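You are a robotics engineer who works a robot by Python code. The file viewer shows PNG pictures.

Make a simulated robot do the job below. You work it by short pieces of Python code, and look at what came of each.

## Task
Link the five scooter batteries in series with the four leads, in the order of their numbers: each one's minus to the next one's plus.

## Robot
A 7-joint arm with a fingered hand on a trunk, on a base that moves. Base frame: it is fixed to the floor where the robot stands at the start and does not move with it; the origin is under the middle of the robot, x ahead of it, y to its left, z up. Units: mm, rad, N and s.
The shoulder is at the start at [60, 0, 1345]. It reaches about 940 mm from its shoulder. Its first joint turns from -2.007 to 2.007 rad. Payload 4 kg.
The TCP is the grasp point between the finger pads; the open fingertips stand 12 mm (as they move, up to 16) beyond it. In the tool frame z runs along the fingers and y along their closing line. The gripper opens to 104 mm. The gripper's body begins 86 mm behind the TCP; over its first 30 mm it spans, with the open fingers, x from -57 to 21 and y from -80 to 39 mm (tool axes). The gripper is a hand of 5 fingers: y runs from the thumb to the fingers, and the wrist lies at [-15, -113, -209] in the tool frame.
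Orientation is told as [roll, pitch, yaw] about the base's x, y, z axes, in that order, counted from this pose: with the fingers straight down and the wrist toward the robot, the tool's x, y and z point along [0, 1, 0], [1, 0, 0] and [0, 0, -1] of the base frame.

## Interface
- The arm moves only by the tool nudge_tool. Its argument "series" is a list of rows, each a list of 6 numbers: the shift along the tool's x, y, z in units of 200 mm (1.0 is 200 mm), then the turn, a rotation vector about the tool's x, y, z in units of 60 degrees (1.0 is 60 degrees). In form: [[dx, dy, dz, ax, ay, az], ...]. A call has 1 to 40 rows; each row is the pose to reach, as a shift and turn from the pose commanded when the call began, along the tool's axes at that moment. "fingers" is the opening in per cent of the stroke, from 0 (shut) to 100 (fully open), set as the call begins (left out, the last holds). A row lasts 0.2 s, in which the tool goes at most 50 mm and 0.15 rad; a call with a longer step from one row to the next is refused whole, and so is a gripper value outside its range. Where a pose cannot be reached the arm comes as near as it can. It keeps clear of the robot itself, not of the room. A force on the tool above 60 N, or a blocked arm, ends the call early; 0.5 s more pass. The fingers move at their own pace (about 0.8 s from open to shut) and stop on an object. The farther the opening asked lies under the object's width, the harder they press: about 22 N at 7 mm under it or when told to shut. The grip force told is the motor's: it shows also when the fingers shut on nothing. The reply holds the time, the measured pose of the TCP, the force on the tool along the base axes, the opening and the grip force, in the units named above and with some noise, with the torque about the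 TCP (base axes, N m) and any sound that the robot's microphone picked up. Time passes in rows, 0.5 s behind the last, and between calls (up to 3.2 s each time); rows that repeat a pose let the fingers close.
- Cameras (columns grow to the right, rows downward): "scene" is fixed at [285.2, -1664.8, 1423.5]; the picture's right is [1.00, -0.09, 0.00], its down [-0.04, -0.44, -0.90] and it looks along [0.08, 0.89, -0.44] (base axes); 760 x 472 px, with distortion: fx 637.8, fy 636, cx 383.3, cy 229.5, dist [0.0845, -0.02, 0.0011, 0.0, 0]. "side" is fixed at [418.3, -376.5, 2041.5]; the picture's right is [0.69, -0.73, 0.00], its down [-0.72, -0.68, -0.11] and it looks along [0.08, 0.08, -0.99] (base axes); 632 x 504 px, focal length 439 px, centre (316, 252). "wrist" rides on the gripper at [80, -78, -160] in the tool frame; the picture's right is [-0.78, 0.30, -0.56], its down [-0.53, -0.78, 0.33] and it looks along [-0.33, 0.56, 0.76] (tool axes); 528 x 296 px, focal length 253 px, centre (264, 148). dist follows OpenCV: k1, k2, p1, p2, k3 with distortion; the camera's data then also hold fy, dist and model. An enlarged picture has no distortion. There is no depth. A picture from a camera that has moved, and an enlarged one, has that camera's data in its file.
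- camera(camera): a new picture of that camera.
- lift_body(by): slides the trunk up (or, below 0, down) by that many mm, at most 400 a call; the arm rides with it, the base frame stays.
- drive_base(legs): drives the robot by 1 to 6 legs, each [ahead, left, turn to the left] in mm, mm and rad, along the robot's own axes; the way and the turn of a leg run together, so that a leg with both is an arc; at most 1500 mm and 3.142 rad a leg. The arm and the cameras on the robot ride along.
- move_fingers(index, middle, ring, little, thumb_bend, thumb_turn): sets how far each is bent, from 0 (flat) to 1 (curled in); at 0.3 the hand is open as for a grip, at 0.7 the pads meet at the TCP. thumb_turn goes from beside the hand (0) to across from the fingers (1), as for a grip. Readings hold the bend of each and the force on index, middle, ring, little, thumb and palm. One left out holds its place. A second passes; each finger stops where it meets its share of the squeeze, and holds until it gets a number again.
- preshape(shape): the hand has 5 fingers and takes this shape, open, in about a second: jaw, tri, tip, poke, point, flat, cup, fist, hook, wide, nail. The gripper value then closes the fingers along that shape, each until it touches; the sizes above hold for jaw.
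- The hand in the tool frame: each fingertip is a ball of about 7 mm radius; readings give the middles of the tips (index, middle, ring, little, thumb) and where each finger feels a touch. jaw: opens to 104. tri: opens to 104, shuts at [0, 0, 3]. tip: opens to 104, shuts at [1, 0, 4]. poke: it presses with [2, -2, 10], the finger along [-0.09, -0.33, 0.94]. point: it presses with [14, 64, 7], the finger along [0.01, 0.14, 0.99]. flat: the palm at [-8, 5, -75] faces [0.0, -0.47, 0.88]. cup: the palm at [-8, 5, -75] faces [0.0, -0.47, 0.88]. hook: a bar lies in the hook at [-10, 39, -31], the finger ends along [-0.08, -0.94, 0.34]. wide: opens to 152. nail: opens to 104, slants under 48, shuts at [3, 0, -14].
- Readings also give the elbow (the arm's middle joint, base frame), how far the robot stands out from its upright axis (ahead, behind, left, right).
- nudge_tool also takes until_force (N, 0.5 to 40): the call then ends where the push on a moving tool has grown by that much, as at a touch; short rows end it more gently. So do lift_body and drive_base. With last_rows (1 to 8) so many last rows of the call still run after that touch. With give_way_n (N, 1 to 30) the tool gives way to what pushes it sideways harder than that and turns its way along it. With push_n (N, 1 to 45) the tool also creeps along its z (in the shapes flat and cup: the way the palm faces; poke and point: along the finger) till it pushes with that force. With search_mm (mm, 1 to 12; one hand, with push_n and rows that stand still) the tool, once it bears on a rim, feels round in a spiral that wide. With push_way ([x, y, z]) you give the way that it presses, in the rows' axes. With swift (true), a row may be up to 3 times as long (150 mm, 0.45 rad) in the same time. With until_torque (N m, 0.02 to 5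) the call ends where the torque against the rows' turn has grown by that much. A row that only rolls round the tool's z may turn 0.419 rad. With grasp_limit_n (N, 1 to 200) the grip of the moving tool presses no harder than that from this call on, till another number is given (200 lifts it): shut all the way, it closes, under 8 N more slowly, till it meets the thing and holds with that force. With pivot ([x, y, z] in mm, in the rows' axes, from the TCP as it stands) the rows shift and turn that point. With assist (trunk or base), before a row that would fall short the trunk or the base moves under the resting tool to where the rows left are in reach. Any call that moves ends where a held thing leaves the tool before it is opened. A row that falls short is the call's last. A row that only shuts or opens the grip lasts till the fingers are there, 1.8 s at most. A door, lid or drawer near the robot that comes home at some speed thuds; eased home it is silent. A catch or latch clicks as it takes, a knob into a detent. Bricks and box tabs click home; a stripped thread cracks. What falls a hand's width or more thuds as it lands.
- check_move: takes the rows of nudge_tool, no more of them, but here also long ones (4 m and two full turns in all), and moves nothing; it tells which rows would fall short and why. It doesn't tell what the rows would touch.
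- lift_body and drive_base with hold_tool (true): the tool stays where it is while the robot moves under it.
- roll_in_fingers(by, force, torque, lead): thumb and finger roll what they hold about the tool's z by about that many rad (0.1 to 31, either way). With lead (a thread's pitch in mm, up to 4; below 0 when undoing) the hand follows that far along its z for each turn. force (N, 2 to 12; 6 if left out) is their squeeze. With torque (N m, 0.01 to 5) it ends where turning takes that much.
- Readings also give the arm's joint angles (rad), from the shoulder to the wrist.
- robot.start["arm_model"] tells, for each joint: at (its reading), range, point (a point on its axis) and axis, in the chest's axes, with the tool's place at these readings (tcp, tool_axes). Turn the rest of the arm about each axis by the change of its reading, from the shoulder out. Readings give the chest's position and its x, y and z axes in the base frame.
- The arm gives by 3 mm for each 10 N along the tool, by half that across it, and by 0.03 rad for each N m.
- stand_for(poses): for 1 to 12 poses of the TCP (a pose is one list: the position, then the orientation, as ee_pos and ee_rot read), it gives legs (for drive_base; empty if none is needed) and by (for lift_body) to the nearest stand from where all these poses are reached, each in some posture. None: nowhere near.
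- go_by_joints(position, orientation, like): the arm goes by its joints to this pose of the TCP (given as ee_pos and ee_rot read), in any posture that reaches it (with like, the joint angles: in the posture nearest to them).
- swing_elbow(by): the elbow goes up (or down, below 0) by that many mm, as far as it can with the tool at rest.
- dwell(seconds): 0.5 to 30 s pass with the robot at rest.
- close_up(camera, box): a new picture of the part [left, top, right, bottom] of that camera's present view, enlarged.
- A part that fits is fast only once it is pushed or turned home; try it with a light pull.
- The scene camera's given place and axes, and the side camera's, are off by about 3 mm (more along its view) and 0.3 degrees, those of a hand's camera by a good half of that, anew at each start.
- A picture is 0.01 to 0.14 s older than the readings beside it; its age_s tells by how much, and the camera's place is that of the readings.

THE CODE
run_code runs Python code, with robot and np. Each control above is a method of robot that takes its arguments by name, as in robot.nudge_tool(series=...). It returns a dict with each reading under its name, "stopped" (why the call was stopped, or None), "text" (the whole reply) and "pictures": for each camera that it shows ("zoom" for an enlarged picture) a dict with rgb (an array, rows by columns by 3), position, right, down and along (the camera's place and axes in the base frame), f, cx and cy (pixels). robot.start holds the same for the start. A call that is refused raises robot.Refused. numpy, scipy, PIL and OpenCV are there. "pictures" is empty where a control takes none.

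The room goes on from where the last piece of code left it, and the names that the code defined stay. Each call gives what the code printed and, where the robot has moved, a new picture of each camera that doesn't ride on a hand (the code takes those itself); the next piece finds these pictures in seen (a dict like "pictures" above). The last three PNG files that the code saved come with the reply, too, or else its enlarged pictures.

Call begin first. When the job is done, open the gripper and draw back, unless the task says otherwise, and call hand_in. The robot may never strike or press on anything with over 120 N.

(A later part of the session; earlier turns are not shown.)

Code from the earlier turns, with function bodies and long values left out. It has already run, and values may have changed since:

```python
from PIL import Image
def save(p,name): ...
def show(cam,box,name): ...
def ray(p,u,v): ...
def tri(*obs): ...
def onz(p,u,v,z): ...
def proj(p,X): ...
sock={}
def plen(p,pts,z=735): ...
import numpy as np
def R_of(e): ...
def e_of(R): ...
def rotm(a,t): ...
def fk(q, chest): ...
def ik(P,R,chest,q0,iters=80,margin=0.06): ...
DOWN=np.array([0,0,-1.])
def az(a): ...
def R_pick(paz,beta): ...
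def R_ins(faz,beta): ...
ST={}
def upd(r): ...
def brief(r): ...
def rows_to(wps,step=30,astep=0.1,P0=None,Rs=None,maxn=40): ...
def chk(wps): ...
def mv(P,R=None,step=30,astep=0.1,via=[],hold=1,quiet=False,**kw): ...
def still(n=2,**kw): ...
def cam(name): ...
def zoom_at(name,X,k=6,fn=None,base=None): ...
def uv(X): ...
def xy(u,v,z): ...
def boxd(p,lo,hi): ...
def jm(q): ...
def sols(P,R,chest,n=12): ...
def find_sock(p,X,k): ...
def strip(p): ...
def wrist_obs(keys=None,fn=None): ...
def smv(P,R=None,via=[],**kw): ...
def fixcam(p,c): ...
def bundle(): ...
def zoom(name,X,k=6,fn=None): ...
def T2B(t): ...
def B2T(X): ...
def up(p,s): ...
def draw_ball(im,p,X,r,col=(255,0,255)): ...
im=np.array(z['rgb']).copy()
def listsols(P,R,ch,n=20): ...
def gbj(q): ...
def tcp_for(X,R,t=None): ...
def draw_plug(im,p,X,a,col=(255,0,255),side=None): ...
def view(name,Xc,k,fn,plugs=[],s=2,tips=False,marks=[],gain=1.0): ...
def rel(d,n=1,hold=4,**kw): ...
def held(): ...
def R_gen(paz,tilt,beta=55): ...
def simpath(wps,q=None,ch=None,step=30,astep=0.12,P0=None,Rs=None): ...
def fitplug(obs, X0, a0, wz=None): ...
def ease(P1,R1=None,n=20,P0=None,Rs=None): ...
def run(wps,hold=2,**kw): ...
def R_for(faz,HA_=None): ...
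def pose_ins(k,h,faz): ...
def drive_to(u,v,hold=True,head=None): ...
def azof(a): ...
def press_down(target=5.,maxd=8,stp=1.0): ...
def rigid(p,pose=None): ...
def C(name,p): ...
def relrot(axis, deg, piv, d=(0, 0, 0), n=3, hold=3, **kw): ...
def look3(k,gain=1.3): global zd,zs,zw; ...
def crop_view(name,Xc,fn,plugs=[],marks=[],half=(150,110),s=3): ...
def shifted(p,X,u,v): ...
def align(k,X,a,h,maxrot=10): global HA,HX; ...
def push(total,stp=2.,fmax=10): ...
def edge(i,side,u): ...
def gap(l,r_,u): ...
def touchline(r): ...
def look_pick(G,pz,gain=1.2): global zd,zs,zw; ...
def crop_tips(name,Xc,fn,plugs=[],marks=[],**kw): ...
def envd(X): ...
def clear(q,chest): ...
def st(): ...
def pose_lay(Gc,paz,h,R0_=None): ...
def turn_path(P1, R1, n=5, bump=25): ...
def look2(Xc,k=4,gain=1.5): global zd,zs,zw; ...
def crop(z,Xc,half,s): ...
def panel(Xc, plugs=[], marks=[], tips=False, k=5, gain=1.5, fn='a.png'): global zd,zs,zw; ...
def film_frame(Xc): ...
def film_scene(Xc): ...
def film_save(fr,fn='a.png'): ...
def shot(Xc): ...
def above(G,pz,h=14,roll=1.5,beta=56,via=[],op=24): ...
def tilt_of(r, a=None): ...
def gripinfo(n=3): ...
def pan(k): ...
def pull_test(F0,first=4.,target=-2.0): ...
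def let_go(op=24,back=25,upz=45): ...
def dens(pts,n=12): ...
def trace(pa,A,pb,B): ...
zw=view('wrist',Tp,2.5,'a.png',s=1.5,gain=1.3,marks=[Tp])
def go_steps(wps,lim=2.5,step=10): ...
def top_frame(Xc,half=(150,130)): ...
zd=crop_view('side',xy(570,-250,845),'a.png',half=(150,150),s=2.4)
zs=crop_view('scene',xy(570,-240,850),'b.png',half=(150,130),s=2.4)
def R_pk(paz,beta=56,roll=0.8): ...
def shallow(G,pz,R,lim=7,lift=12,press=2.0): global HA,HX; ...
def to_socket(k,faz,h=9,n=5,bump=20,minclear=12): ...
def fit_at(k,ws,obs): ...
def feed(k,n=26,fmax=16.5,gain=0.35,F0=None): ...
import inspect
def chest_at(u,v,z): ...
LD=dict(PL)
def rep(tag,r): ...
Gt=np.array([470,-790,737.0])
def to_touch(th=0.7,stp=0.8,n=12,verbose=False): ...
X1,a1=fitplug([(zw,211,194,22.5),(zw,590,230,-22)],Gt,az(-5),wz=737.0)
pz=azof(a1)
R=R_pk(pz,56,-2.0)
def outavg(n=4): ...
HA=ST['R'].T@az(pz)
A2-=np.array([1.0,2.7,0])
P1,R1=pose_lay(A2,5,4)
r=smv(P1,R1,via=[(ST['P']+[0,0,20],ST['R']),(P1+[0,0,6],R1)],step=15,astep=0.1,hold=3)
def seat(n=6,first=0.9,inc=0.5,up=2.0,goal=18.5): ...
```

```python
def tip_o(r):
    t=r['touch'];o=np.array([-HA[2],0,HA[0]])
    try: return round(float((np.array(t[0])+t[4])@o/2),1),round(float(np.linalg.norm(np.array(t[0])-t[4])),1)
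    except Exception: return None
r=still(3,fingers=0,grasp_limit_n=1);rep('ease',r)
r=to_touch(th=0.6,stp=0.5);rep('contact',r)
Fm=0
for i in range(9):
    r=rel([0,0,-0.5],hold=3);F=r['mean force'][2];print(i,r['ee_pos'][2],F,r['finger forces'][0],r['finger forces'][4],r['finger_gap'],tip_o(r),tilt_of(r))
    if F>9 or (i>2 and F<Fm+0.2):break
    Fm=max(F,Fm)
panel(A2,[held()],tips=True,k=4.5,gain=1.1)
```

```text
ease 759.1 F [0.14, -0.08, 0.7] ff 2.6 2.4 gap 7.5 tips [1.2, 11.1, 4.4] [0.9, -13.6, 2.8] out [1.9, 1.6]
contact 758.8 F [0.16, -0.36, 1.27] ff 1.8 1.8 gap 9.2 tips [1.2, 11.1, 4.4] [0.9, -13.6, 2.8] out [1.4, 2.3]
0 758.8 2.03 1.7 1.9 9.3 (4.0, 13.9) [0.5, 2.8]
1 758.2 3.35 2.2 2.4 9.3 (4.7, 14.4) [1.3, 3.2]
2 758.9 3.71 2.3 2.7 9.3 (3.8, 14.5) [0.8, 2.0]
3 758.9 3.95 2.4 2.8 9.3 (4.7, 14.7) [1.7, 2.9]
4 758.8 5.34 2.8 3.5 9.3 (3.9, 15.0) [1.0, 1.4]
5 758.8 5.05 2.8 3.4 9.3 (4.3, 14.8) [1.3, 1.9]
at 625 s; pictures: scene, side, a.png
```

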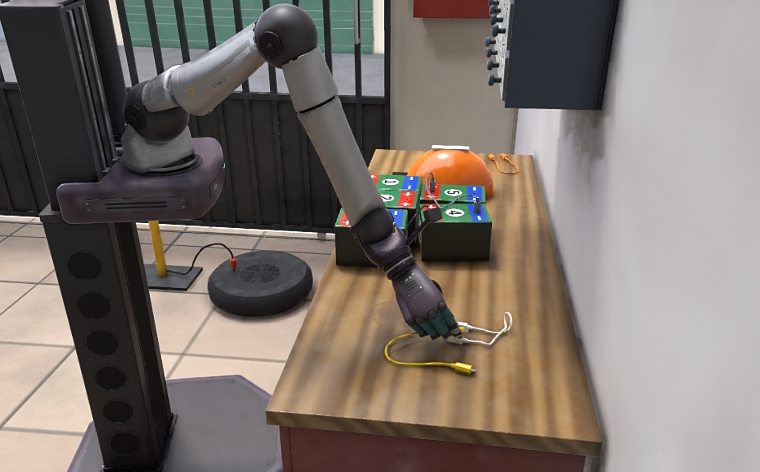

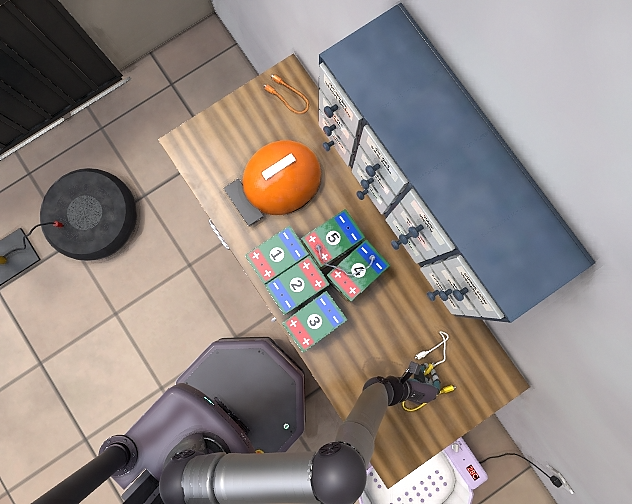

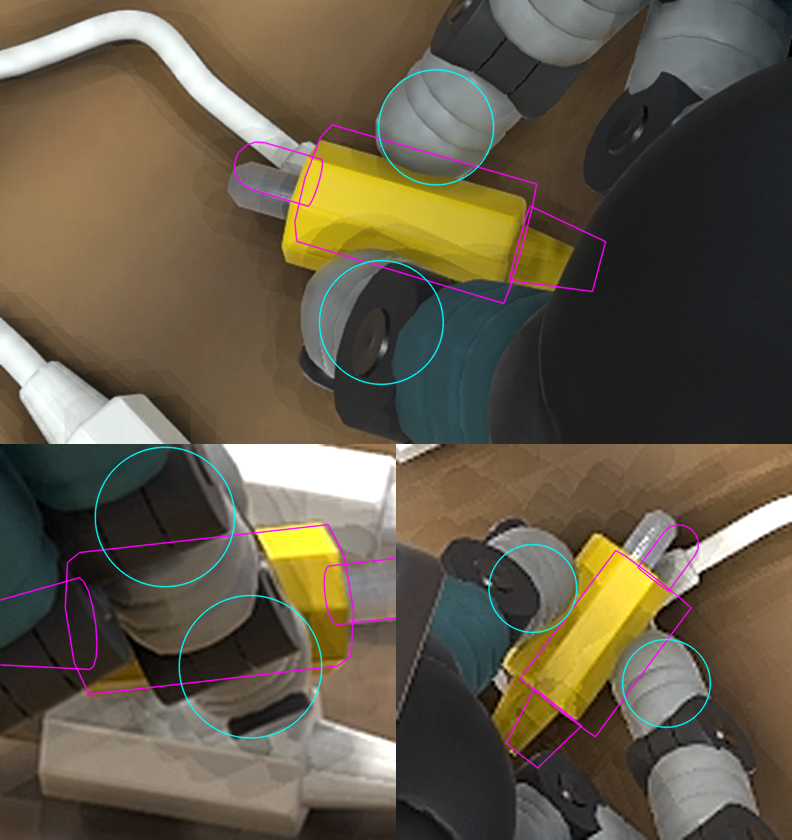

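```python
def air_test(up=3.0,lim=6):
    r=rel([0,0,up],n=2,hold=2);Fa=r['mean force'][2]
    r=still(6,fingers=0,grasp_limit_n=lim);o=(r['finger forces'][0],r['finger forces'][4],r['finger_gap'],tip_o(r),tilt_of(r))
    r=still(3,fingers=0,grasp_limit_n=1)
    return Fa,o
for i in range(3):
    r=rel([0,0,-0.5],hold=3);print('push',r['ee_pos'][2],r['mean force'][2],r['finger forces'][0],r['finger_gap'],tip_o(r),tilt_of(r))
res=air_test(3.0);print(res)
for i in range(4):
    if res[1][0]>5: break
    r=rel([0,0,-3.6],n=3,hold=4);print('push',r['ee_pos'][2],r['mean force'][2],r['finger forces'][0],r['finger_gap'],tip_o(r),tilt_of(r))
    res=air_test(3.0);print(res)
panel(A2,[held()],tips=True,k=4.5,gain=1.1)
```

```text
push 758.8 4.68 2.7 9.3 (4.5, 15.4) [1.6, 1.9]
push 756.4 3.11 2.6 9.1 (3.7, 15.2) [1.2, 0.3]
push 756.4 3.14 2.6 9.1 (3.5, 15.0) [0.8, 0.3]
(0.57, (3.4, 3.7, 7.0, (4.0, 14.4), [-0.3, 1.7]))
push 754.9 2.57 2.3 8.4 (2.8, 15.0) [-1.1, 1.0]
(0.06, (3.7, 3.8, 9.2, (2.9, 15.2), [0.1, 1.3]))
push 753.2 1.86 2.0 10.2 (2.5, 15.7) [0.3, 0.4]
(0.08, (3.9, 3.9, 8.4, (3.8, 15.1), [0.8, -0.5]))
push 753.4 2.3 2.7 7.2 (3.4, 15.7) [0.9, -0.3]
(-0.01, (3.7, 3.7, 7.0, (3.8, 15.6), [1.0, -1.0]))
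push 753.5 2.49 2.9 8.5 (4.4, 17.2) [2.7, 0.5]
(-0.24, (4.0, 4.1, 8.8, (2.0, 16.0), [-1.0, -0.5]))
at 653 s; pictures: scene, side, a.png
```

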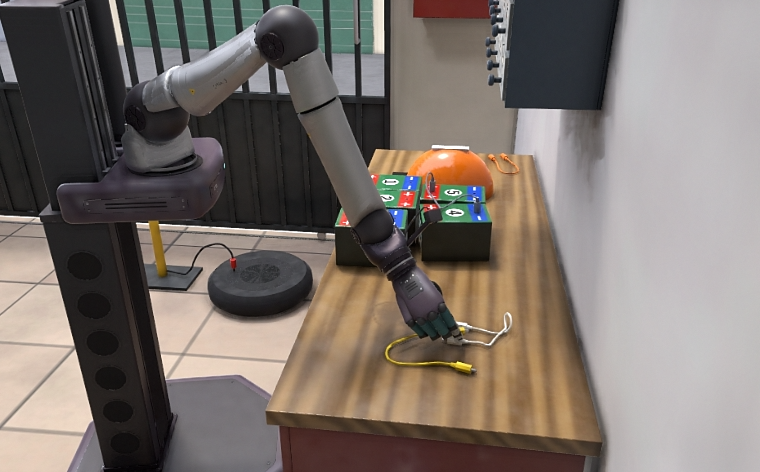

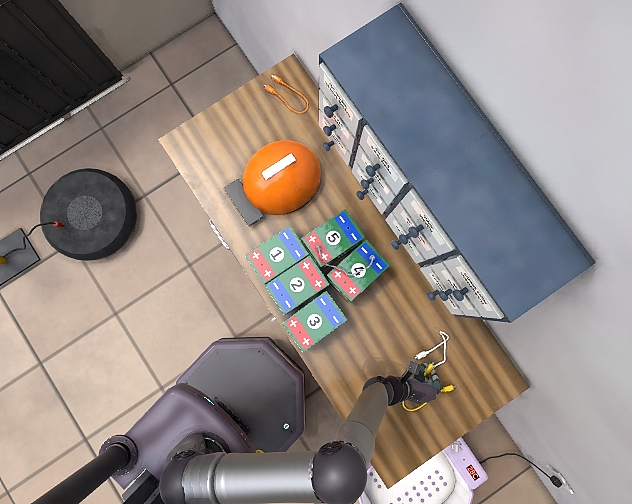

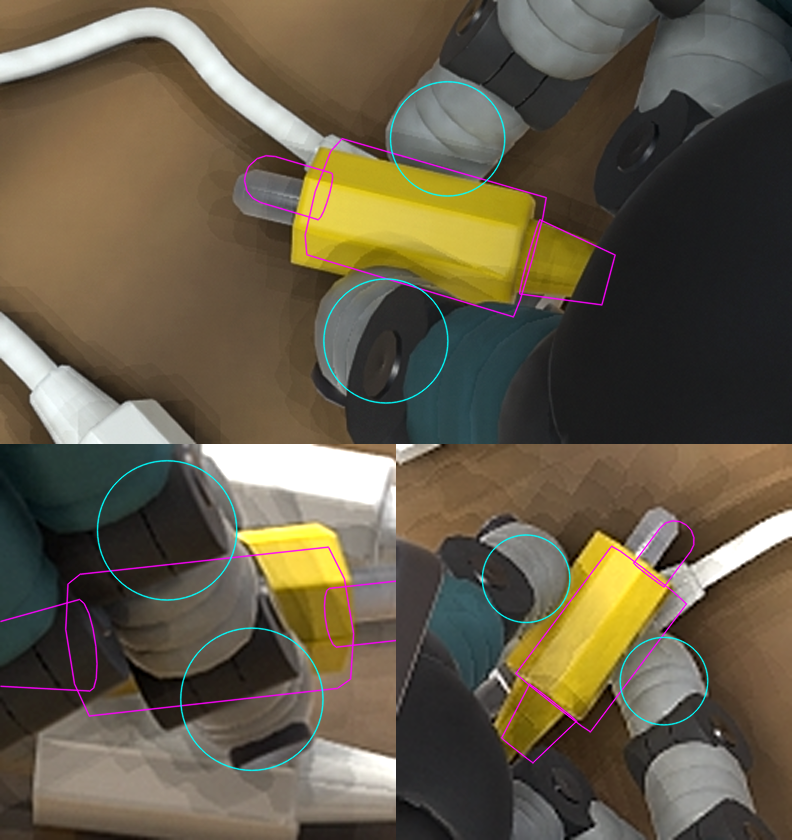

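```python
r=rel([0,0,2],hold=1)
for i in range(5):
    r=still(4,fingers=0,grasp_limit_n=200);print(r['finger forces'][0],r['finger forces'][4],r['finger_force'],r['finger_gap'],r['bend'],r['touch'][0],r['touch'][4],tip_o(r))
print(r['text'])
```

```text
10.4 10.3 10.4 6.9 [0.66, 1.0, 1.0, 1.0, 0.67, 1.0] [0.9, 6.1, 4.5] [0.6, -8.2, 3.3] (2.8, 14.4)
10.5 10.4 9.9 6.9 [0.66, 1.0, 1.0, 1.0, 0.67, 1.0] [0.7, 6.2, 3.9] [0.5, -8.1, 3.1] (2.6, 14.3)
10.4 10.3 10.3 6.9 [0.66, 1.0, 1.0, 1.0, 0.67, 1.0] [0.6, 6.7, 4.8] [1.1, -7.6, 2.9] (2.7, 14.4)
10.4 10.6 9.8 7.8 [0.66, 1.0, 1.0, 1.0, 0.67, 1.0] [0.2, 6.9, 3.9] [2.4, -8.0, 2.8] (2.0, 15.1)
10.5 10.5 9.4 7.8 [0.66, 1.0, 1.0, 1.0, 0.67, 1.0] [0.8, 7.5, 4.6] [2.1, -8.0, 3.2] (2.4, 15.6)
clock: 658.9
ee_pos: [494.7, -743.6, 757.2]
ee_rot: [0.595, -0.007, -1.487]
contact_force: [0.5, -0.1, -0.4]
mean force: [-0.05, -0.03, -0.22]
torque: [-0.01, -0.06, 0.01]
finger_gap: 7.8
finger_force: 9.4
shape: tip
bend: [0.66, 1.0, 1.0, 1.0, 0.67, 1.0]
finger forces: [10.5, 0.1, 0.1, 0.0, 10.5, 0.0]
fingertips: [[1.4, 10.9, 3.7], [-8.0, -2.2, -58.0], [-24.4, -4.0, -65.7], [-37.1, -6.4, -70.4], [1.9, -13.0, 3.7]]
touch: [[0.8, 7.5, 4.6], -, -, -, [2.1, -8.0, 3.2]]
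joint angles: [0.567, 1.091, 0.119, 1.672, 0.635, -0.559, 0.426]
elbow: [222.2, -603.2, 1245.8]
joints allow a turn about the tool's z of: [0.349, -6.283]
trunk travel left (down, up): [-663.0, 327.0]
robot x, y, heading: [-100.6, -441.1, -0.004]
stands out: [607.0, 276.0, 276.0, 352.0]
chest position: [-95.2, -438.6, 1083.1]
chest axes: [[1.0, 0.0, -0.0017], [0.0, 1.0, 0.0004], [0.0017, -0.0004, 1.0]]
at 659 s; pictures: scene, side
```

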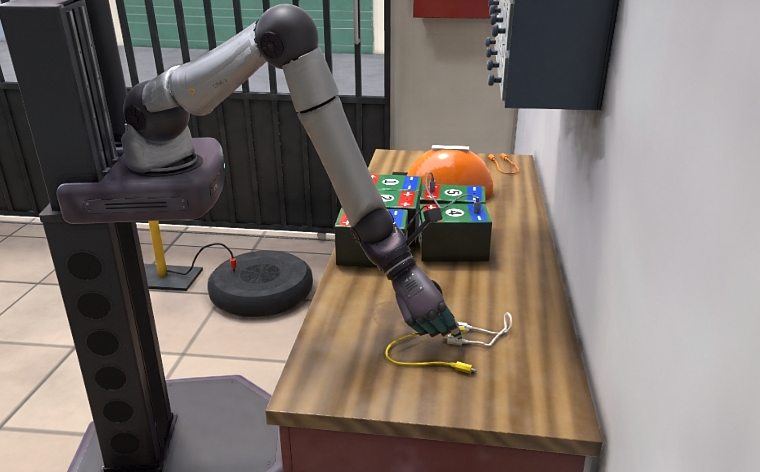

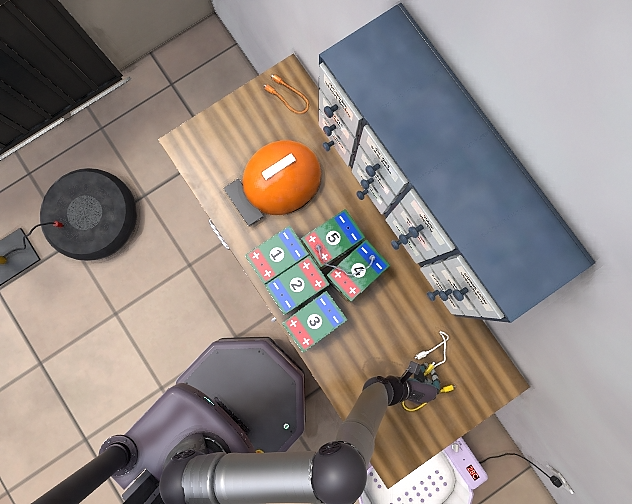

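```python
import os,glob
fs=sorted(glob.glob('*'),key=os.path.getmtime);print(os.getcwd(),len(fs));print(fs[-70:])
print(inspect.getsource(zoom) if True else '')
im=Image.open([f for f in fs if 'zoom' in f][-1]);print(im.info)
```

```text
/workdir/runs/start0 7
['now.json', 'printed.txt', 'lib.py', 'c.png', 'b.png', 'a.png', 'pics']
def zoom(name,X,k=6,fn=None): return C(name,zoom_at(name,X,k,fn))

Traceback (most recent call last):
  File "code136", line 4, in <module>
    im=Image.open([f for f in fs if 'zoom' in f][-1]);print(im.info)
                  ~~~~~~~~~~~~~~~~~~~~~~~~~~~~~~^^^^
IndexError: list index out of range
at 659 s; pictures: none, as the robot has not moved
```

```python
fs=sorted(glob.glob('pics/*.png'),key=os.path.getmtime);print(len(fs))
out=[]
for f in fs[-150:]:
    im=Image.open(f)
    if im.size==(528,296): out.append(f)
print(out)
```

```text
830
['pics/1200_zoom.png', 'pics/429_zoom.png', 'pics/222_wrist.png', 'pics/424_zoom.png', 'pics/533_zoom.png', 'pics/373_wrist.png', 'pics/359_wrist.png', 'pics/603_zoom.png', 'pics/1074_wrist.png', 'pics/514_zoom.png', 'pics/504_wrist.png', 'pics/152_wrist.png', 'pics/907_wrist.png', 'pics/093_zoom.png', 'pics/438_wrist.png', 'pics/976_wrist.png', 'pics/066_zoom.png', 'pics/433_wrist.png', 'pics/264_wrist.png', 'pics/018_wrist.png', 'pics/136_zoom.png', 'pics/082_zoom.png', 'pics/726_wrist.png', 'pics/1125_zoom.png', 'pics/345_zoom.png', 'pics/614_wrist.png', 'pics/072_zoom.png', 'pics/1098_wrist.png', 'pics/597_zoom.png', 'pics/568_zoom.png', 'pics/608_wrist.png', 'pics/210_zoom.png', 'pics/889_wrist.png', 'pics/085_zoom.png', 'pics/1013_wrist.png', 'pics/561_wrist.png', 'pics/352_zoom.png', 'pics/146_zoom.png', 'pics/231_zoom.png', 'pics/545_zoom.png', 'pics/086_zoom.png']
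at 659 s; pictures: none, as the robot has not moved
```

```python
import re
fs=sorted(glob.glob('pics/*.png'),key=lambda f:int(re.findall(r'(\d+)_',f)[0]))
wz=[f for f in fs if 'zoom' in f and Image.open(f).size==(528,296) and 880<int(re.findall(r'(\d+)_',f)[0])<1000]
print(wz)
z=zoom('wrist',held()[0],4.5)
ims=[np.asarray(Image.open(f).convert('RGB')) for f in wz[-6:-1]]+[np.asarray(z['rgb']).astype(np.uint8)]
sheet=np.vstack([np.hstack(ims[0:2]),np.hstack(ims[2:4]),np.hstack(ims[4:6])])
Image.fromarray(np.clip(sheet*1.4,0,255).astype(np.uint8)).save('a.png')
```

```text
['pics/890_zoom.png', 'pics/908_zoom.png', 'pics/917_zoom.png', 'pics/930_zoom.png', 'pics/940_zoom.png', 'pics/948_zoom.png', 'pics/977_zoom.png', 'pics/994_zoom.png']
at 659 s; pictures: a.png
```

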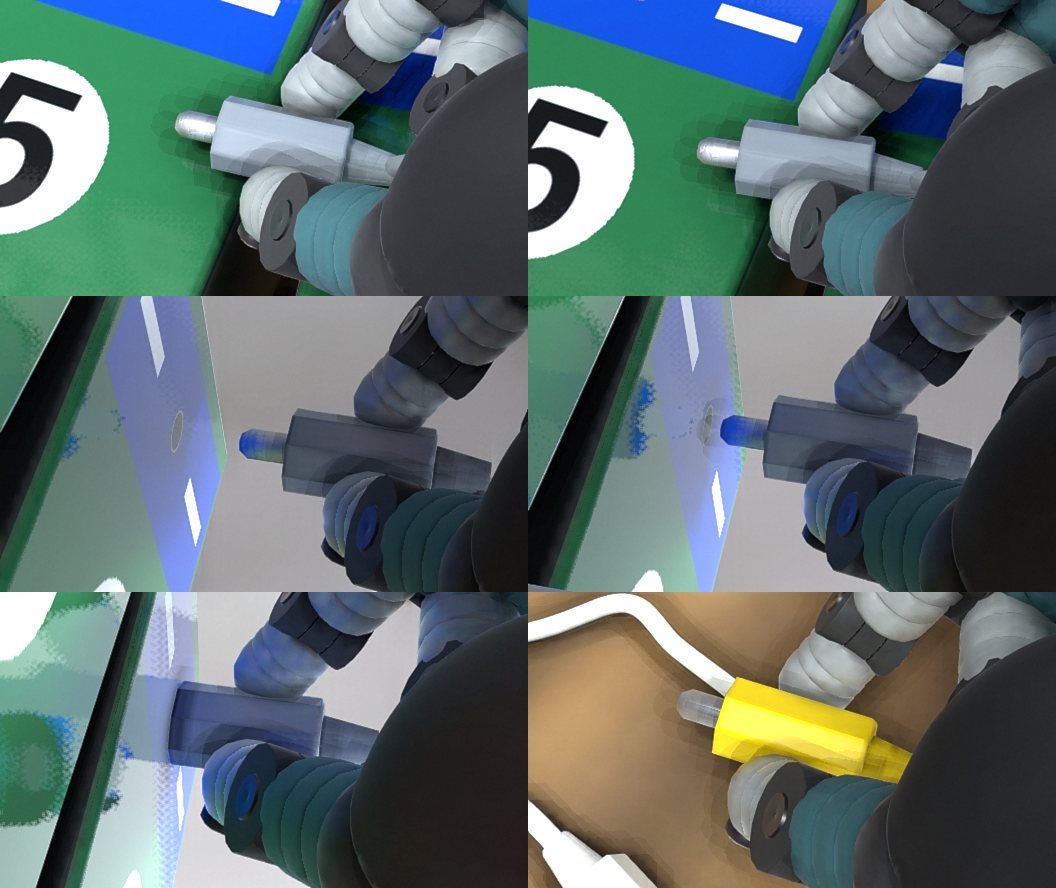

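```python
def lg(tag,r): print(tag,r['ee_pos'][2],'Fz',r.get('mean force',[0,0,0])[2],'ff',r['finger forces'][0],r['finger forces'][4],'mot',r['finger_force'],'gap',r['finger_gap'],r['touch'][0],r['touch'][4])
for i in range(12):
    r=rel([0,0,-0.8],hold=3,fingers=0,grasp_limit_n=200);lg('dn',r)
    if r['mean force'][2]>3.0:break
for i in range(2): r=still(4);lg('hold',r)
for i in range(3): r=rel([0,0,1.5],hold=4);lg('up',r)
r=still(5,fingers=0,grasp_limit_n=200);lg('re',r)
panel(A2,[held()],tips=True,k=4.5,gain=1.1)
```

```text
dn 757.2 Fz -0.19 ff 10.3 10.4 mot 10.4 gap 7.8 [0.9, 6.9, 4.0] [0.9, -8.9, 2.8]
dn 754.9 Fz -0.12 ff 10.4 10.5 mot 10.1 gap 7.8 [1.1, 7.5, 3.8] [1.5, -8.1, 3.3]
dn 754.9 Fz 0.15 ff 10.4 10.5 mot 9.8 gap 7.8 [1.3, 6.6, 4.0] [0.8, -8.0, 2.4]
dn 754.7 Fz 1.01 ff 10.5 10.7 mot 9.7 gap 7.8 [1.1, 6.5, 4.2] [0.3, -7.3, 3.3]
dn 754.3 Fz 2.09 ff 18.2 17.9 mot 22.0 gap 7.3 [0.3, 6.3, 3.8] [1.5, -8.7, 3.3]
dn 752.9 Fz 3.39 ff 23.3 22.5 mot 22.0 gap 6.5 [1.1, 7.3, 4.5] [0.5, -7.8, 2.7]
hold 752.9 Fz 3.93 ff 23.1 22.5 mot 22.3 gap 6.5 [1.5, 7.1, 5.4] [0.9, -7.2, 2.9]
hold 752.9 Fz 4.06 ff 23.2 22.5 mot 22.4 gap 6.5 [1.8, 6.4, 5.6] [1.0, -8.4, 2.6]
up 754.4 Fz 1.21 ff 10.4 10.4 mot 9.6 gap 8.1 [1.6, 6.9, 4.8] [0.8, -7.3, 3.2]
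up 754.5 Fz -0.41 ff 10.6 10.6 mot 9.9 gap 8.1 [1.1, 7.2, 3.7] [0.9, -7.9, 2.4]
up 756.6 Fz -0.02 ff 10.7 10.7 mot 10.3 gap 8.1 [1.0, 7.1, 4.3] [1.2, -7.6, 3.6]
re 756.5 Fz -0.22 ff 10.7 10.7 mot 9.3 gap 8.1 [1.0, 7.6, 3.6] [0.8, -8.0, 3.1]
at 672 s; pictures: scene, side, a.png
```

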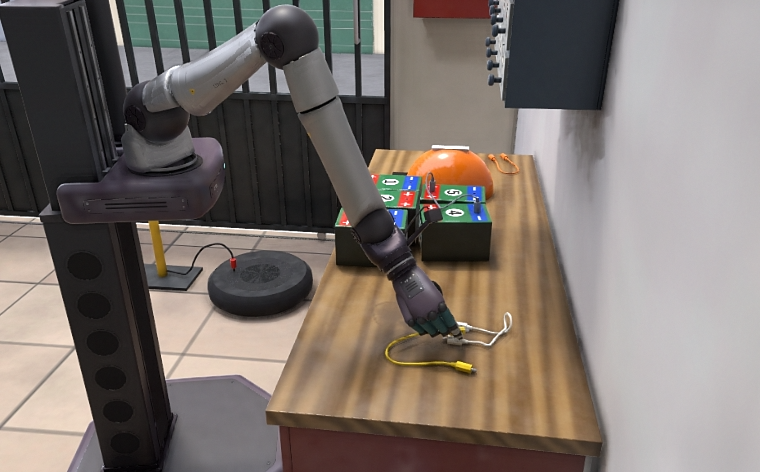

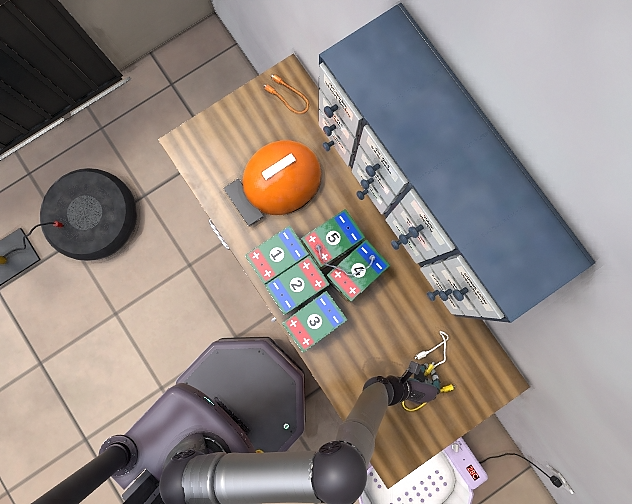

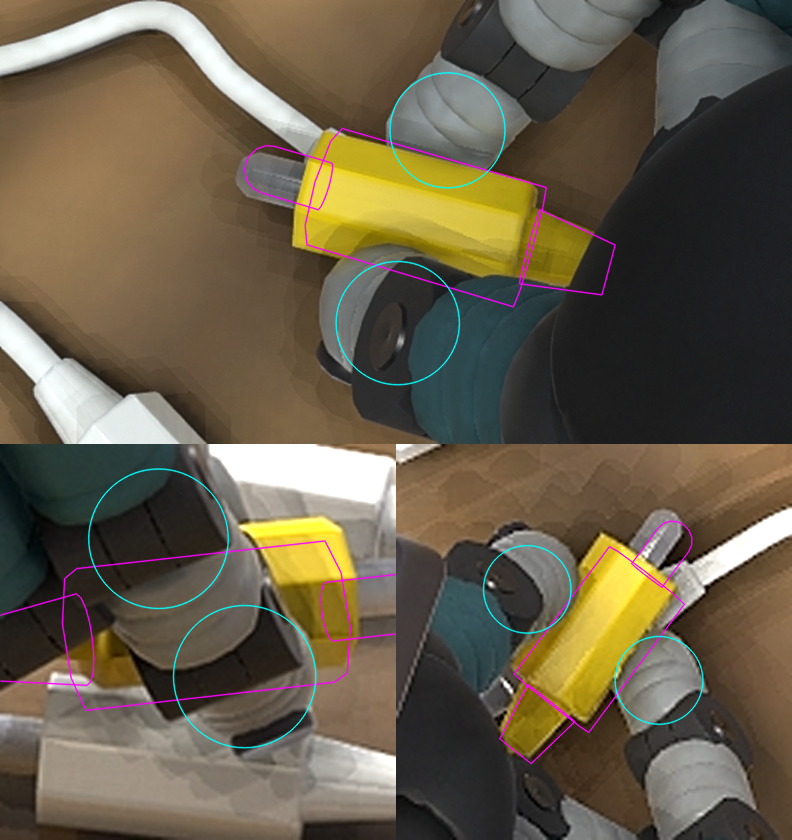

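```python
HX=np.array([0.8,0,3.2])+np.array([-HA[2],0,HA[0]])*(-0.8)+HA*0.8
sock['T']=np.array([430.,-770,730.3])
r=rel([-10,0,30],n=3,hold=0)
P1,R1=pose_ins('T',10,-60)
wps=turn_path(P1,R1,6,40);q=simpath(wps)
r=smv(*wps[-1],via=wps[:-1],astep=0.13,hold=3);st();lg('at',r)
panel(sock['T']+[0,0,20],[held()],[sock['T']],k=4.5,gain=1.1)
```

```text
[ 476. -748.  803.] True [ 0.52  0.92 -0.04  1.68  0.55 -0.2   0.15] cl 112
[ 467. -752.  814.] True [ 0.45  0.89 -0.16  1.64  0.39 -0.02 -0.06] cl 144
[ 458. -756.  816.] True [ 0.41  0.88 -0.19  1.65  0.19 -0.04 -0.25] cl 161
[ 448. -760.  808.] True [ 0.39  0.9  -0.2   1.73 -0.02 -0.24 -0.44] cl 142
[ 439. -765.  790.] True [ 0.39  0.97 -0.24  1.83 -0.22 -0.6  -0.62] cl 112
[ 429. -769.  767.] True [ 0.43  1.15 -0.32  1.86 -0.41 -1.06 -0.81] cl 41
pos [430.4, -767.8, 767.0] rot [-0.977, -0.002, 0.523] F [0.29, -0.04, -0.22] gap 8.1 ff 9.5 stop None
   | touch: [[0.7, 6.5, 4.4], -, -, -, [0.2, -7.8, 3.2]]
q [ 0.43  1.14 -0.31  1.86 -0.4  -1.05 -0.83] chest [ -95.3 -438.6 1082.7    0. ] clear 43
at 767.0 Fz -0.22 ff 10.7 10.6 mot 9.5 gap 8.1 [0.7, 6.5, 4.4] [0.2, -7.8, 3.2]
at 679 s; pictures: scene, side, a.png
```

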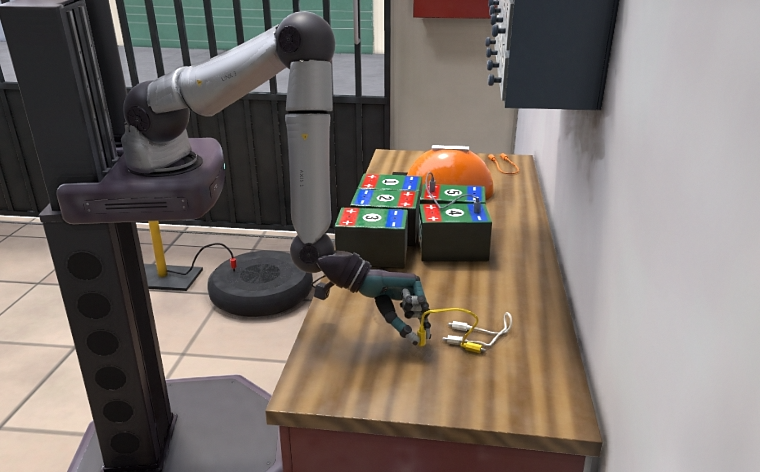

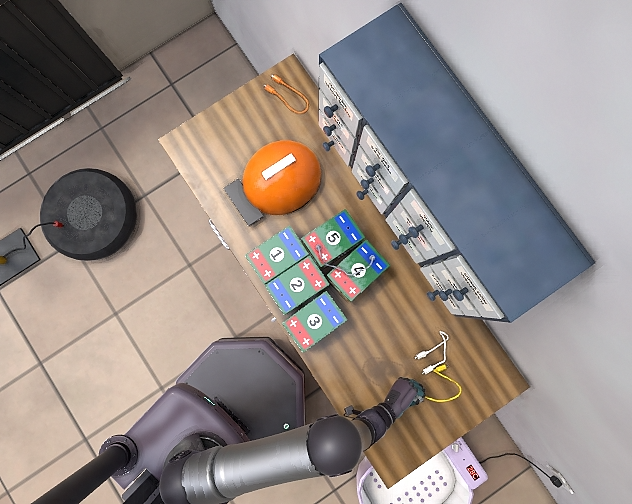

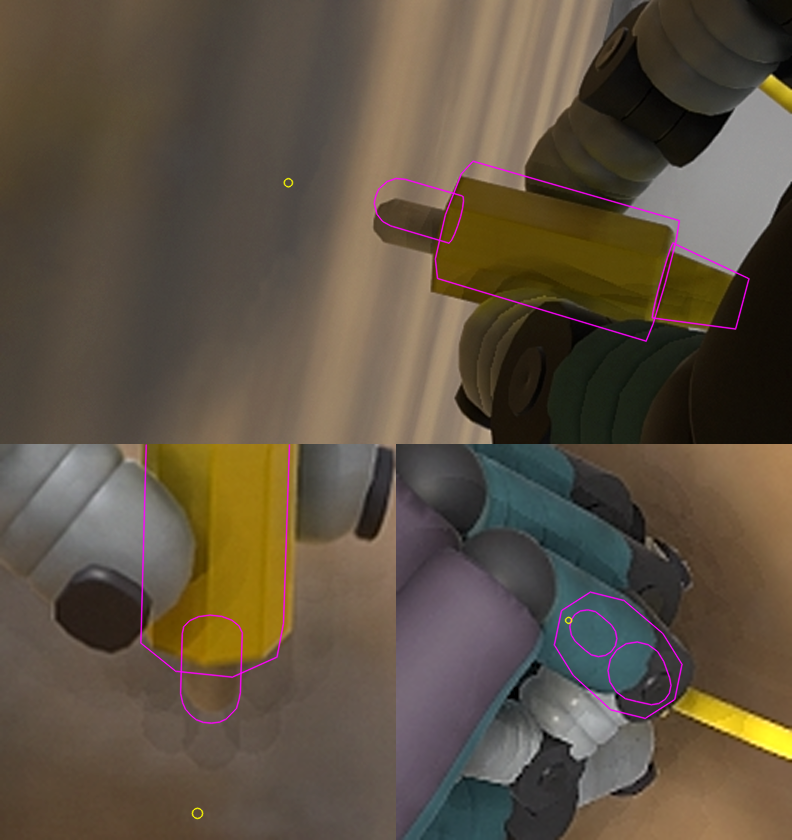

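```python
r=rel([0,0,-7],n=2,hold=2)
lat=np.zeros(3)
for i in range(16):
    r=rel(lat+[0,0,-1.1],hold=3);F=np.array(r['mean force']);print(r['ee_pos'][2],F,r['finger forces'][0],r['finger forces'][4],r['finger_force'],r['touch'][0],r['touch'][4])
    if F[2]>13.5 or min(r['finger forces'][0],r['finger forces'][4])<7 or np.hypot(F[0],F[1])>3.5:break
r=rel([0,0,12],n=3,hold=3);lg('up',r)
panel(sock['T']+[0,0,20],[held()],[sock['T']],k=4.5,gain=1.6)
```

```text
759.5 [-0.12 -0.03 -0.38] 10.6 10.4 10.4 [1.6, 7.6, 3.0] [0.7, -8.5, 3.0]
758.6 [0.12 0.02 0.11] 10.5 10.5 9.5 [1.7, 7.1, 4.2] [1.5, -7.7, 2.9]
755.6 [ 0.01 -0.32  0.04] 10.5 10.4 10.2 [0.9, 7.1, 4.3] [1.1, -7.7, 2.6]
757.3 [ 0.4  -0.03 -0.14] 10.5 10.5 9.7 [0.6, 7.4, 4.3] [0.6, -7.8, 2.5]
754.9 [-0.08 -0.41  0.04] 10.6 10.4 10.4 [1.5, 7.1, 3.4] [1.0, -7.6, 2.8]
754.5 [0.19 0.19 1.25] 10.6 10.5 9.8 [0.8, 6.5, 3.5] [0.2, -8.2, 3.2]
753.7 [-0.58  0.03  2.47] 21.9 22.9 21.7 [-0.4, 6.3, 3.8] [-1.6, -7.1, 2.5]
753.4 [-0.94  0.29  4.6 ] 21.4 23.2 22.3 [-0.4, 6.5, 4.6] [-0.7, -7.9, 3.4]
753.4 [-1.04  0.17  7.06] 21.2 23.4 22.5 [0.9, 6.7, 3.8] [-0.7, -8.6, 2.9]
752.2 [-1.83  0.04  9.16] 21.1 24.3 22.1 [0.2, 6.6, 4.5] [-0.4, -7.2, 3.4]
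753.2 [-1.94 -0.3  10.5 ] 21.3 24.9 21.7 [0.1, 6.3, 4.9] [-0.1, -8.0, 2.6]
753.1 [-2.64 -0.43 11.94] 21.1 25.6 22.1 [0.1, 7.8, 3.9] [-0.3, -8.6, 2.4]
753.0 [-2.29 -0.18 14.52] 20.3 24.7 22.1 [0.0, 6.5, 4.1] [-0.1, -8.3, 3.3]
up 759.1 Fz -0.19 ff 10.6 10.6 mot 10.3 gap 6.2 [2.2, 8.7, 3.7] [7.0, -6.8, 2.7]
at 695 s; pictures: scene, side, a.png
```

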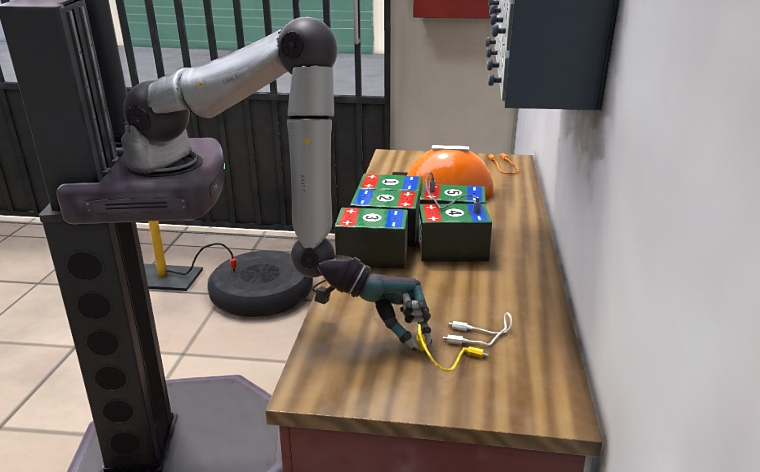

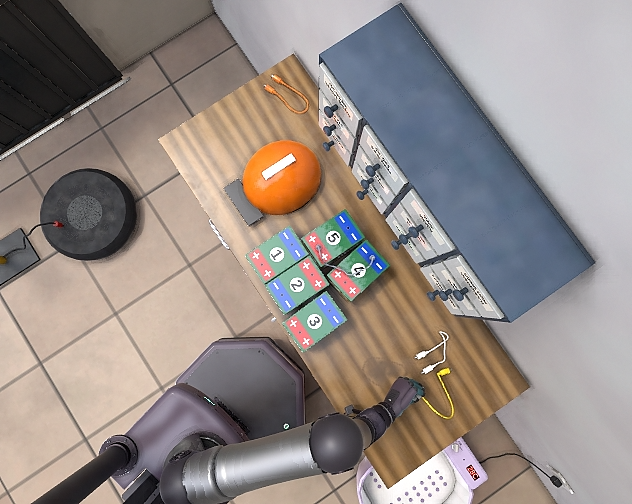

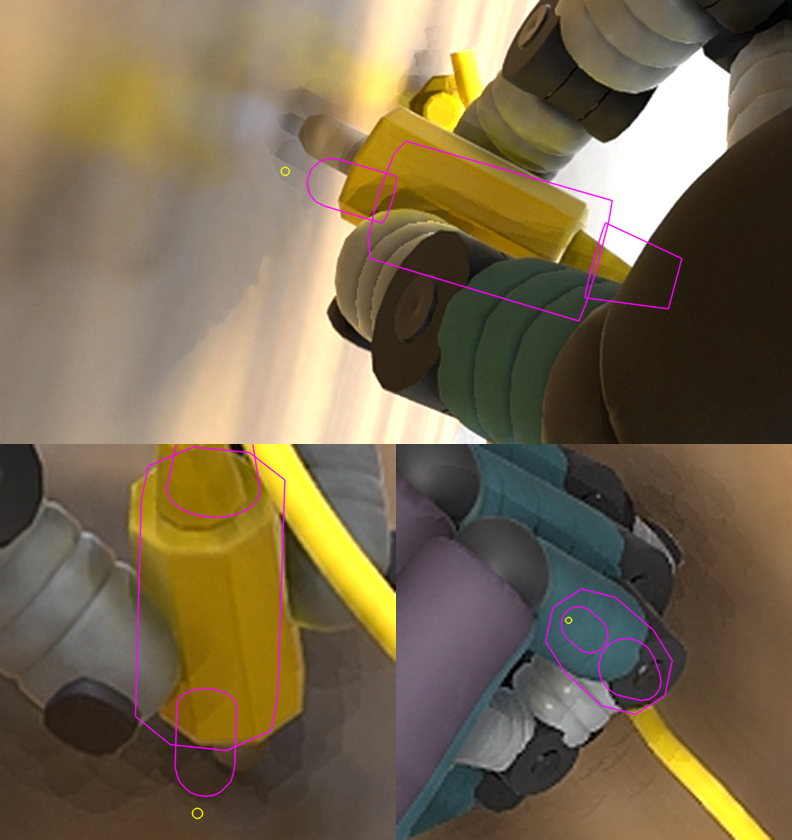

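```python
r=still(1,fingers=0,grasp_limit_n=12)
R1=R_pk(-10,56,0.3);P1=tcp_for([455,-795,737+16.],R1)
wps=turn_path(P1,R1,6,40);q=simpath(wps)
r=smv(*wps[-1],via=wps[:-1],astep=0.13,hold=3);st();lg('at',r)
panel(held()[0],[held()],[],k=3,gain=1.1)
```

```text
[ 434. -773.  778.] True [ 0.39  1.01 -0.24  1.82 -0.15 -0.61 -0.65] cl 49
[ 438. -777.  793.] True [ 0.38  0.94 -0.24  1.72  0.11 -0.25 -0.48] cl 113
[ 441. -782.  797.] True [ 0.37  0.94 -0.28  1.63  0.37 -0.04 -0.29] cl 137
[ 445. -786.  791.] True [ 0.4   0.96 -0.28  1.62  0.59 -0.02 -0.07] cl 137
[ 449. -790.  776.] True [ 0.48  0.99 -0.15  1.66  0.77 -0.22  0.14] cl 112
[ 453. -795.  756.] True [ 0.54  1.09  0.01  1.67  0.88 -0.55  0.45] cl 74
pos [452.4, -795.0, 754.9] rot [0.59, 0.005, -1.739] F [0.27, 0.02, -0.24] gap 4.2 ff 5.3 stop None
   | touch: [[1.1, 6.5, 4.7], -, -, -, [5.0, -7.0, 4.4]]
q [ 0.52  1.08 -0.01  1.68  0.88 -0.55  0.46] chest [ -94.3 -439.7 1083.     0. ] clear 76
at 754.9 Fz -0.24 ff 6.1 6.1 mot 5.3 gap 4.2 [1.1, 6.5, 4.7] [5.0, -7.0, 4.4]
at 703 s; pictures: scene, side, a.png
```

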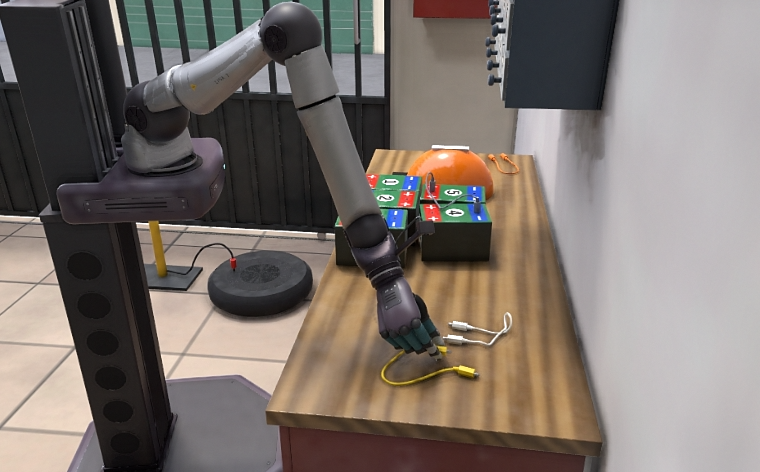

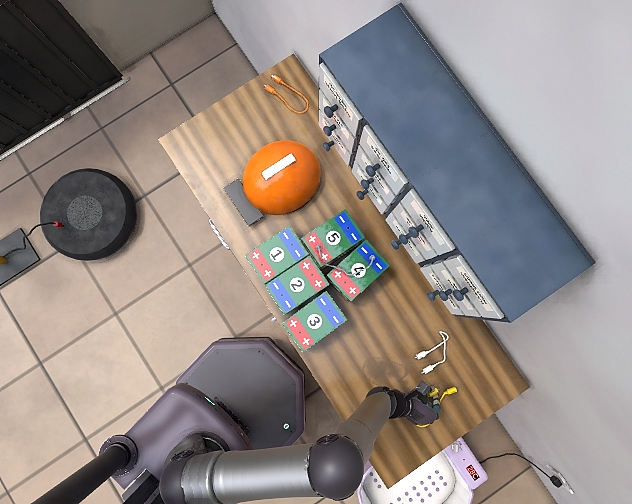

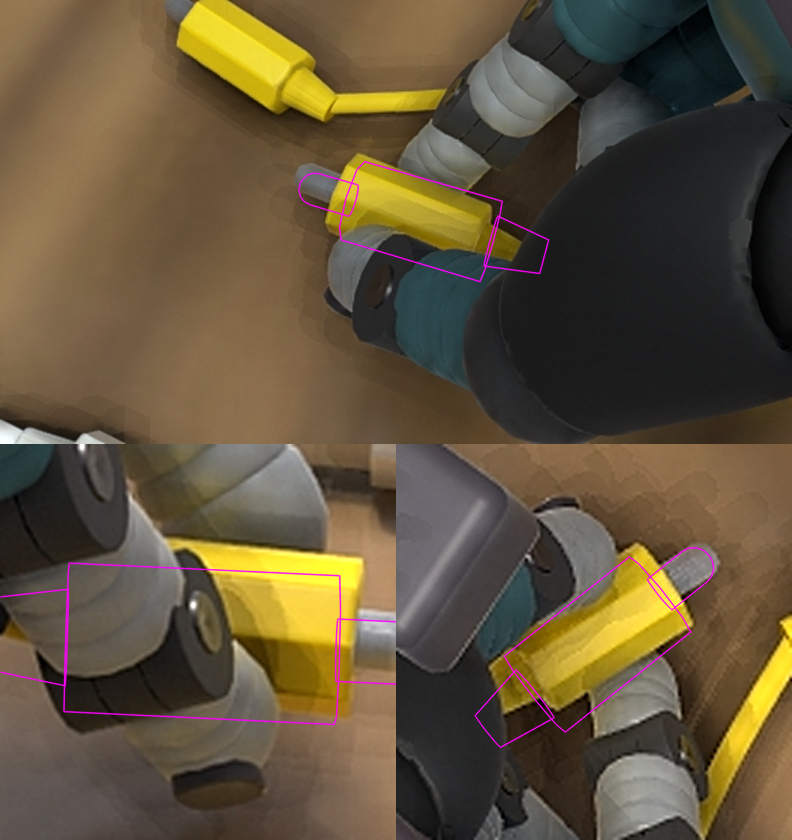

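```python
r=rel([0,0,-9],n=3,hold=2)
r=to_touch(th=0.6,stp=0.8);lg('touch',r)
r=rel([0,0,0.8],hold=4,fingers=20);print(r['fingertips'][0],r['fingertips'][4],r['mean force'])
panel(held()[0],[held()],[],k=4.5,gain=1.1,tips=True)
```

```text
touch 744.5 Fz 1.76 ff 9.9 7.8 mot 8.4 gap 5.1 [-0.3, 9.3, 5.5] [5.0, -6.9, 3.5]
[0.4, 17.9, 4.1] [0.1, -18.1, 3.2] [0.05, 0.13, -0.4]
at 711 s; pictures: scene, side, a.png
```

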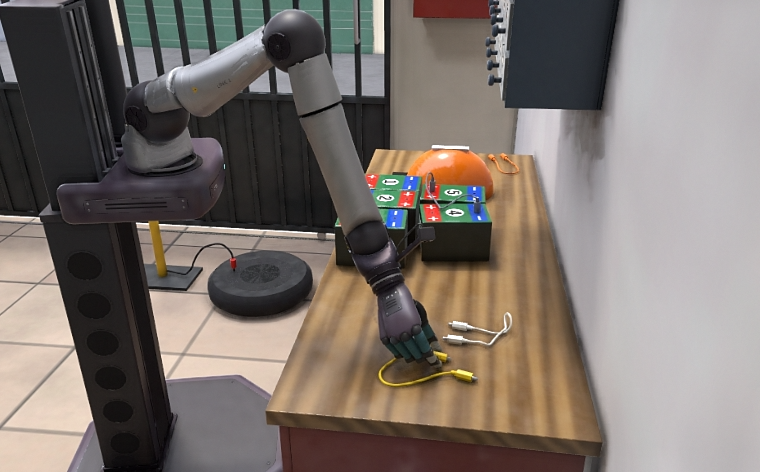

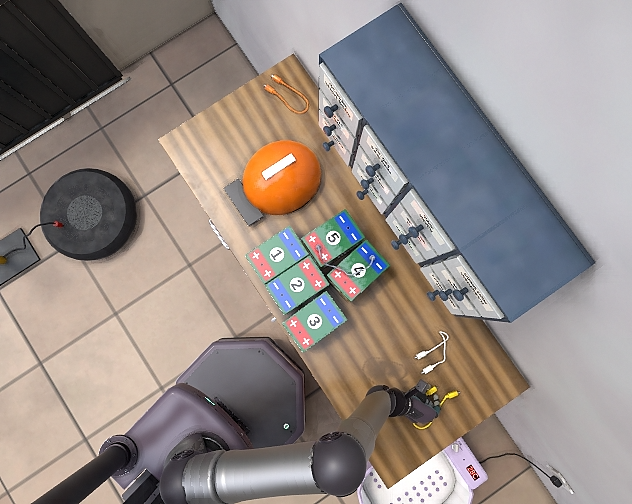

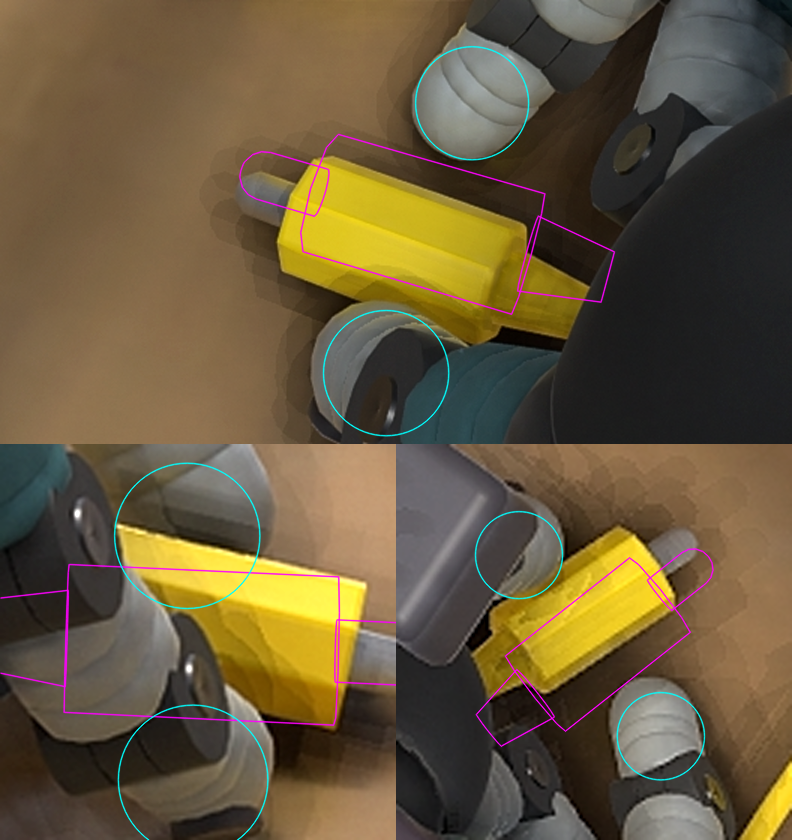

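```python
zw_=zw;zs_=zs;zd_=zd
Xs,as_=fitplug([(zs,349,655,12.7),(zs,120,600,-9.0),(zd,695,538,22.5),(zd,517,658,-12.7)],held()[0],held()[1]);print(Xs,azof(as_),np.degrees(np.arcsin(as_[2])))
X1,a1=fitplug([(zw,237,189,22.5),(zw,507,283,-12.7)],held()[0],as_,wz=None);print(X1,azof(a1),np.degrees(np.arcsin(a1[2])))
print(held(),ST['P'])
panel(held()[0],[(Xs,as_)],[],k=4.5,gain=1.1,tips=True)
```

```text
res [-0.5 -0.1  0.   0.1  0.  -0.   0.3 -0.2]
[ 458.37 -791.46  740.41] -16.27281065738627 -8.105865998630739
res [ 0. -0.  0. -0.]
[ 457.98 -792.98  740.36] -15.382160249711262 -7.436485250318822
(array([ 456.41, -795.94,  741.49]), array([ 0.99, -0.17, -0.  ])) [ 453.2 -795.4  742.9]
at 711 s; pictures: a.png
```

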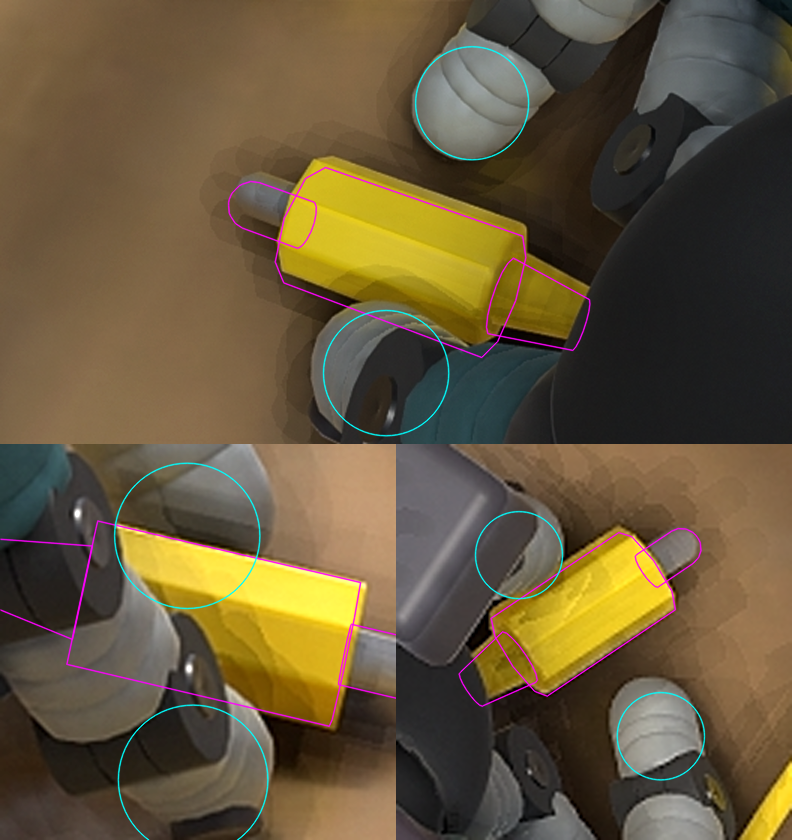

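```python
pz=-16.0
r=relrot([0,0,1.],-6,[0.3,0,3.6],d=[1.3,2.6,0],n=2,hold=0)
r=relrot(np.cross(az(pz),DOWN),8,[0.3,0,3.6],n=3,hold=3);print(r['ee_pos'],r['ee_rot'],r['mean force'],ST['R'][:,2])
r=still(6,fingers=0,grasp_limit_n=200);lg('sq',r)
r=still(3);lg('sq',r)
for i in range(2): r=rel([0,0,2.5],hold=4);lg('up',r)
r=still(4,fingers=0,grasp_limit_n=200);lg('re',r)
HA=np.array([np.sin(np.radians(56)),0,np.cos(np.radians(56))]);HX=np.array([0.8,0,3.9])
panel(held()[0],[held()],[],k=4.5,gain=1.1,tips=True)
```

```text
[454.2, -791.8, 743.3] [0.454, 0.008, -1.849] [-0.2, -0.16, -0.41] [ 0.42 -0.11 -0.9 ]
sq 743.3 Fz 0.17 ff 19.6 19.7 mot 21.2 gap 9.0 [1.3, 6.5, 4.0] [-1.5, -9.8, 3.1]
sq 743.3 Fz 0.42 ff 19.6 19.6 mot 21.8 gap 9.0 [0.8, 5.0, 3.8] [-0.3, -8.3, 2.8]
up 745.4 Fz 0.04 ff 19.7 19.7 mot 22.3 gap 9.0 [0.9, 6.3, 3.4] [-0.6, -9.9, 2.9]
up 749.3 Fz 0.14 ff 20.0 20.0 mot 22.1 gap 8.4 [0.6, 6.1, 3.7] [0.4, -9.4, 3.2]
re 749.2 Fz 0.05 ff 20.0 20.0 mot 22.4 gap 8.4 [1.3, 5.9, 4.1] [0.1, -8.9, 2.8]
at 719 s; pictures: scene, side, a.png
```

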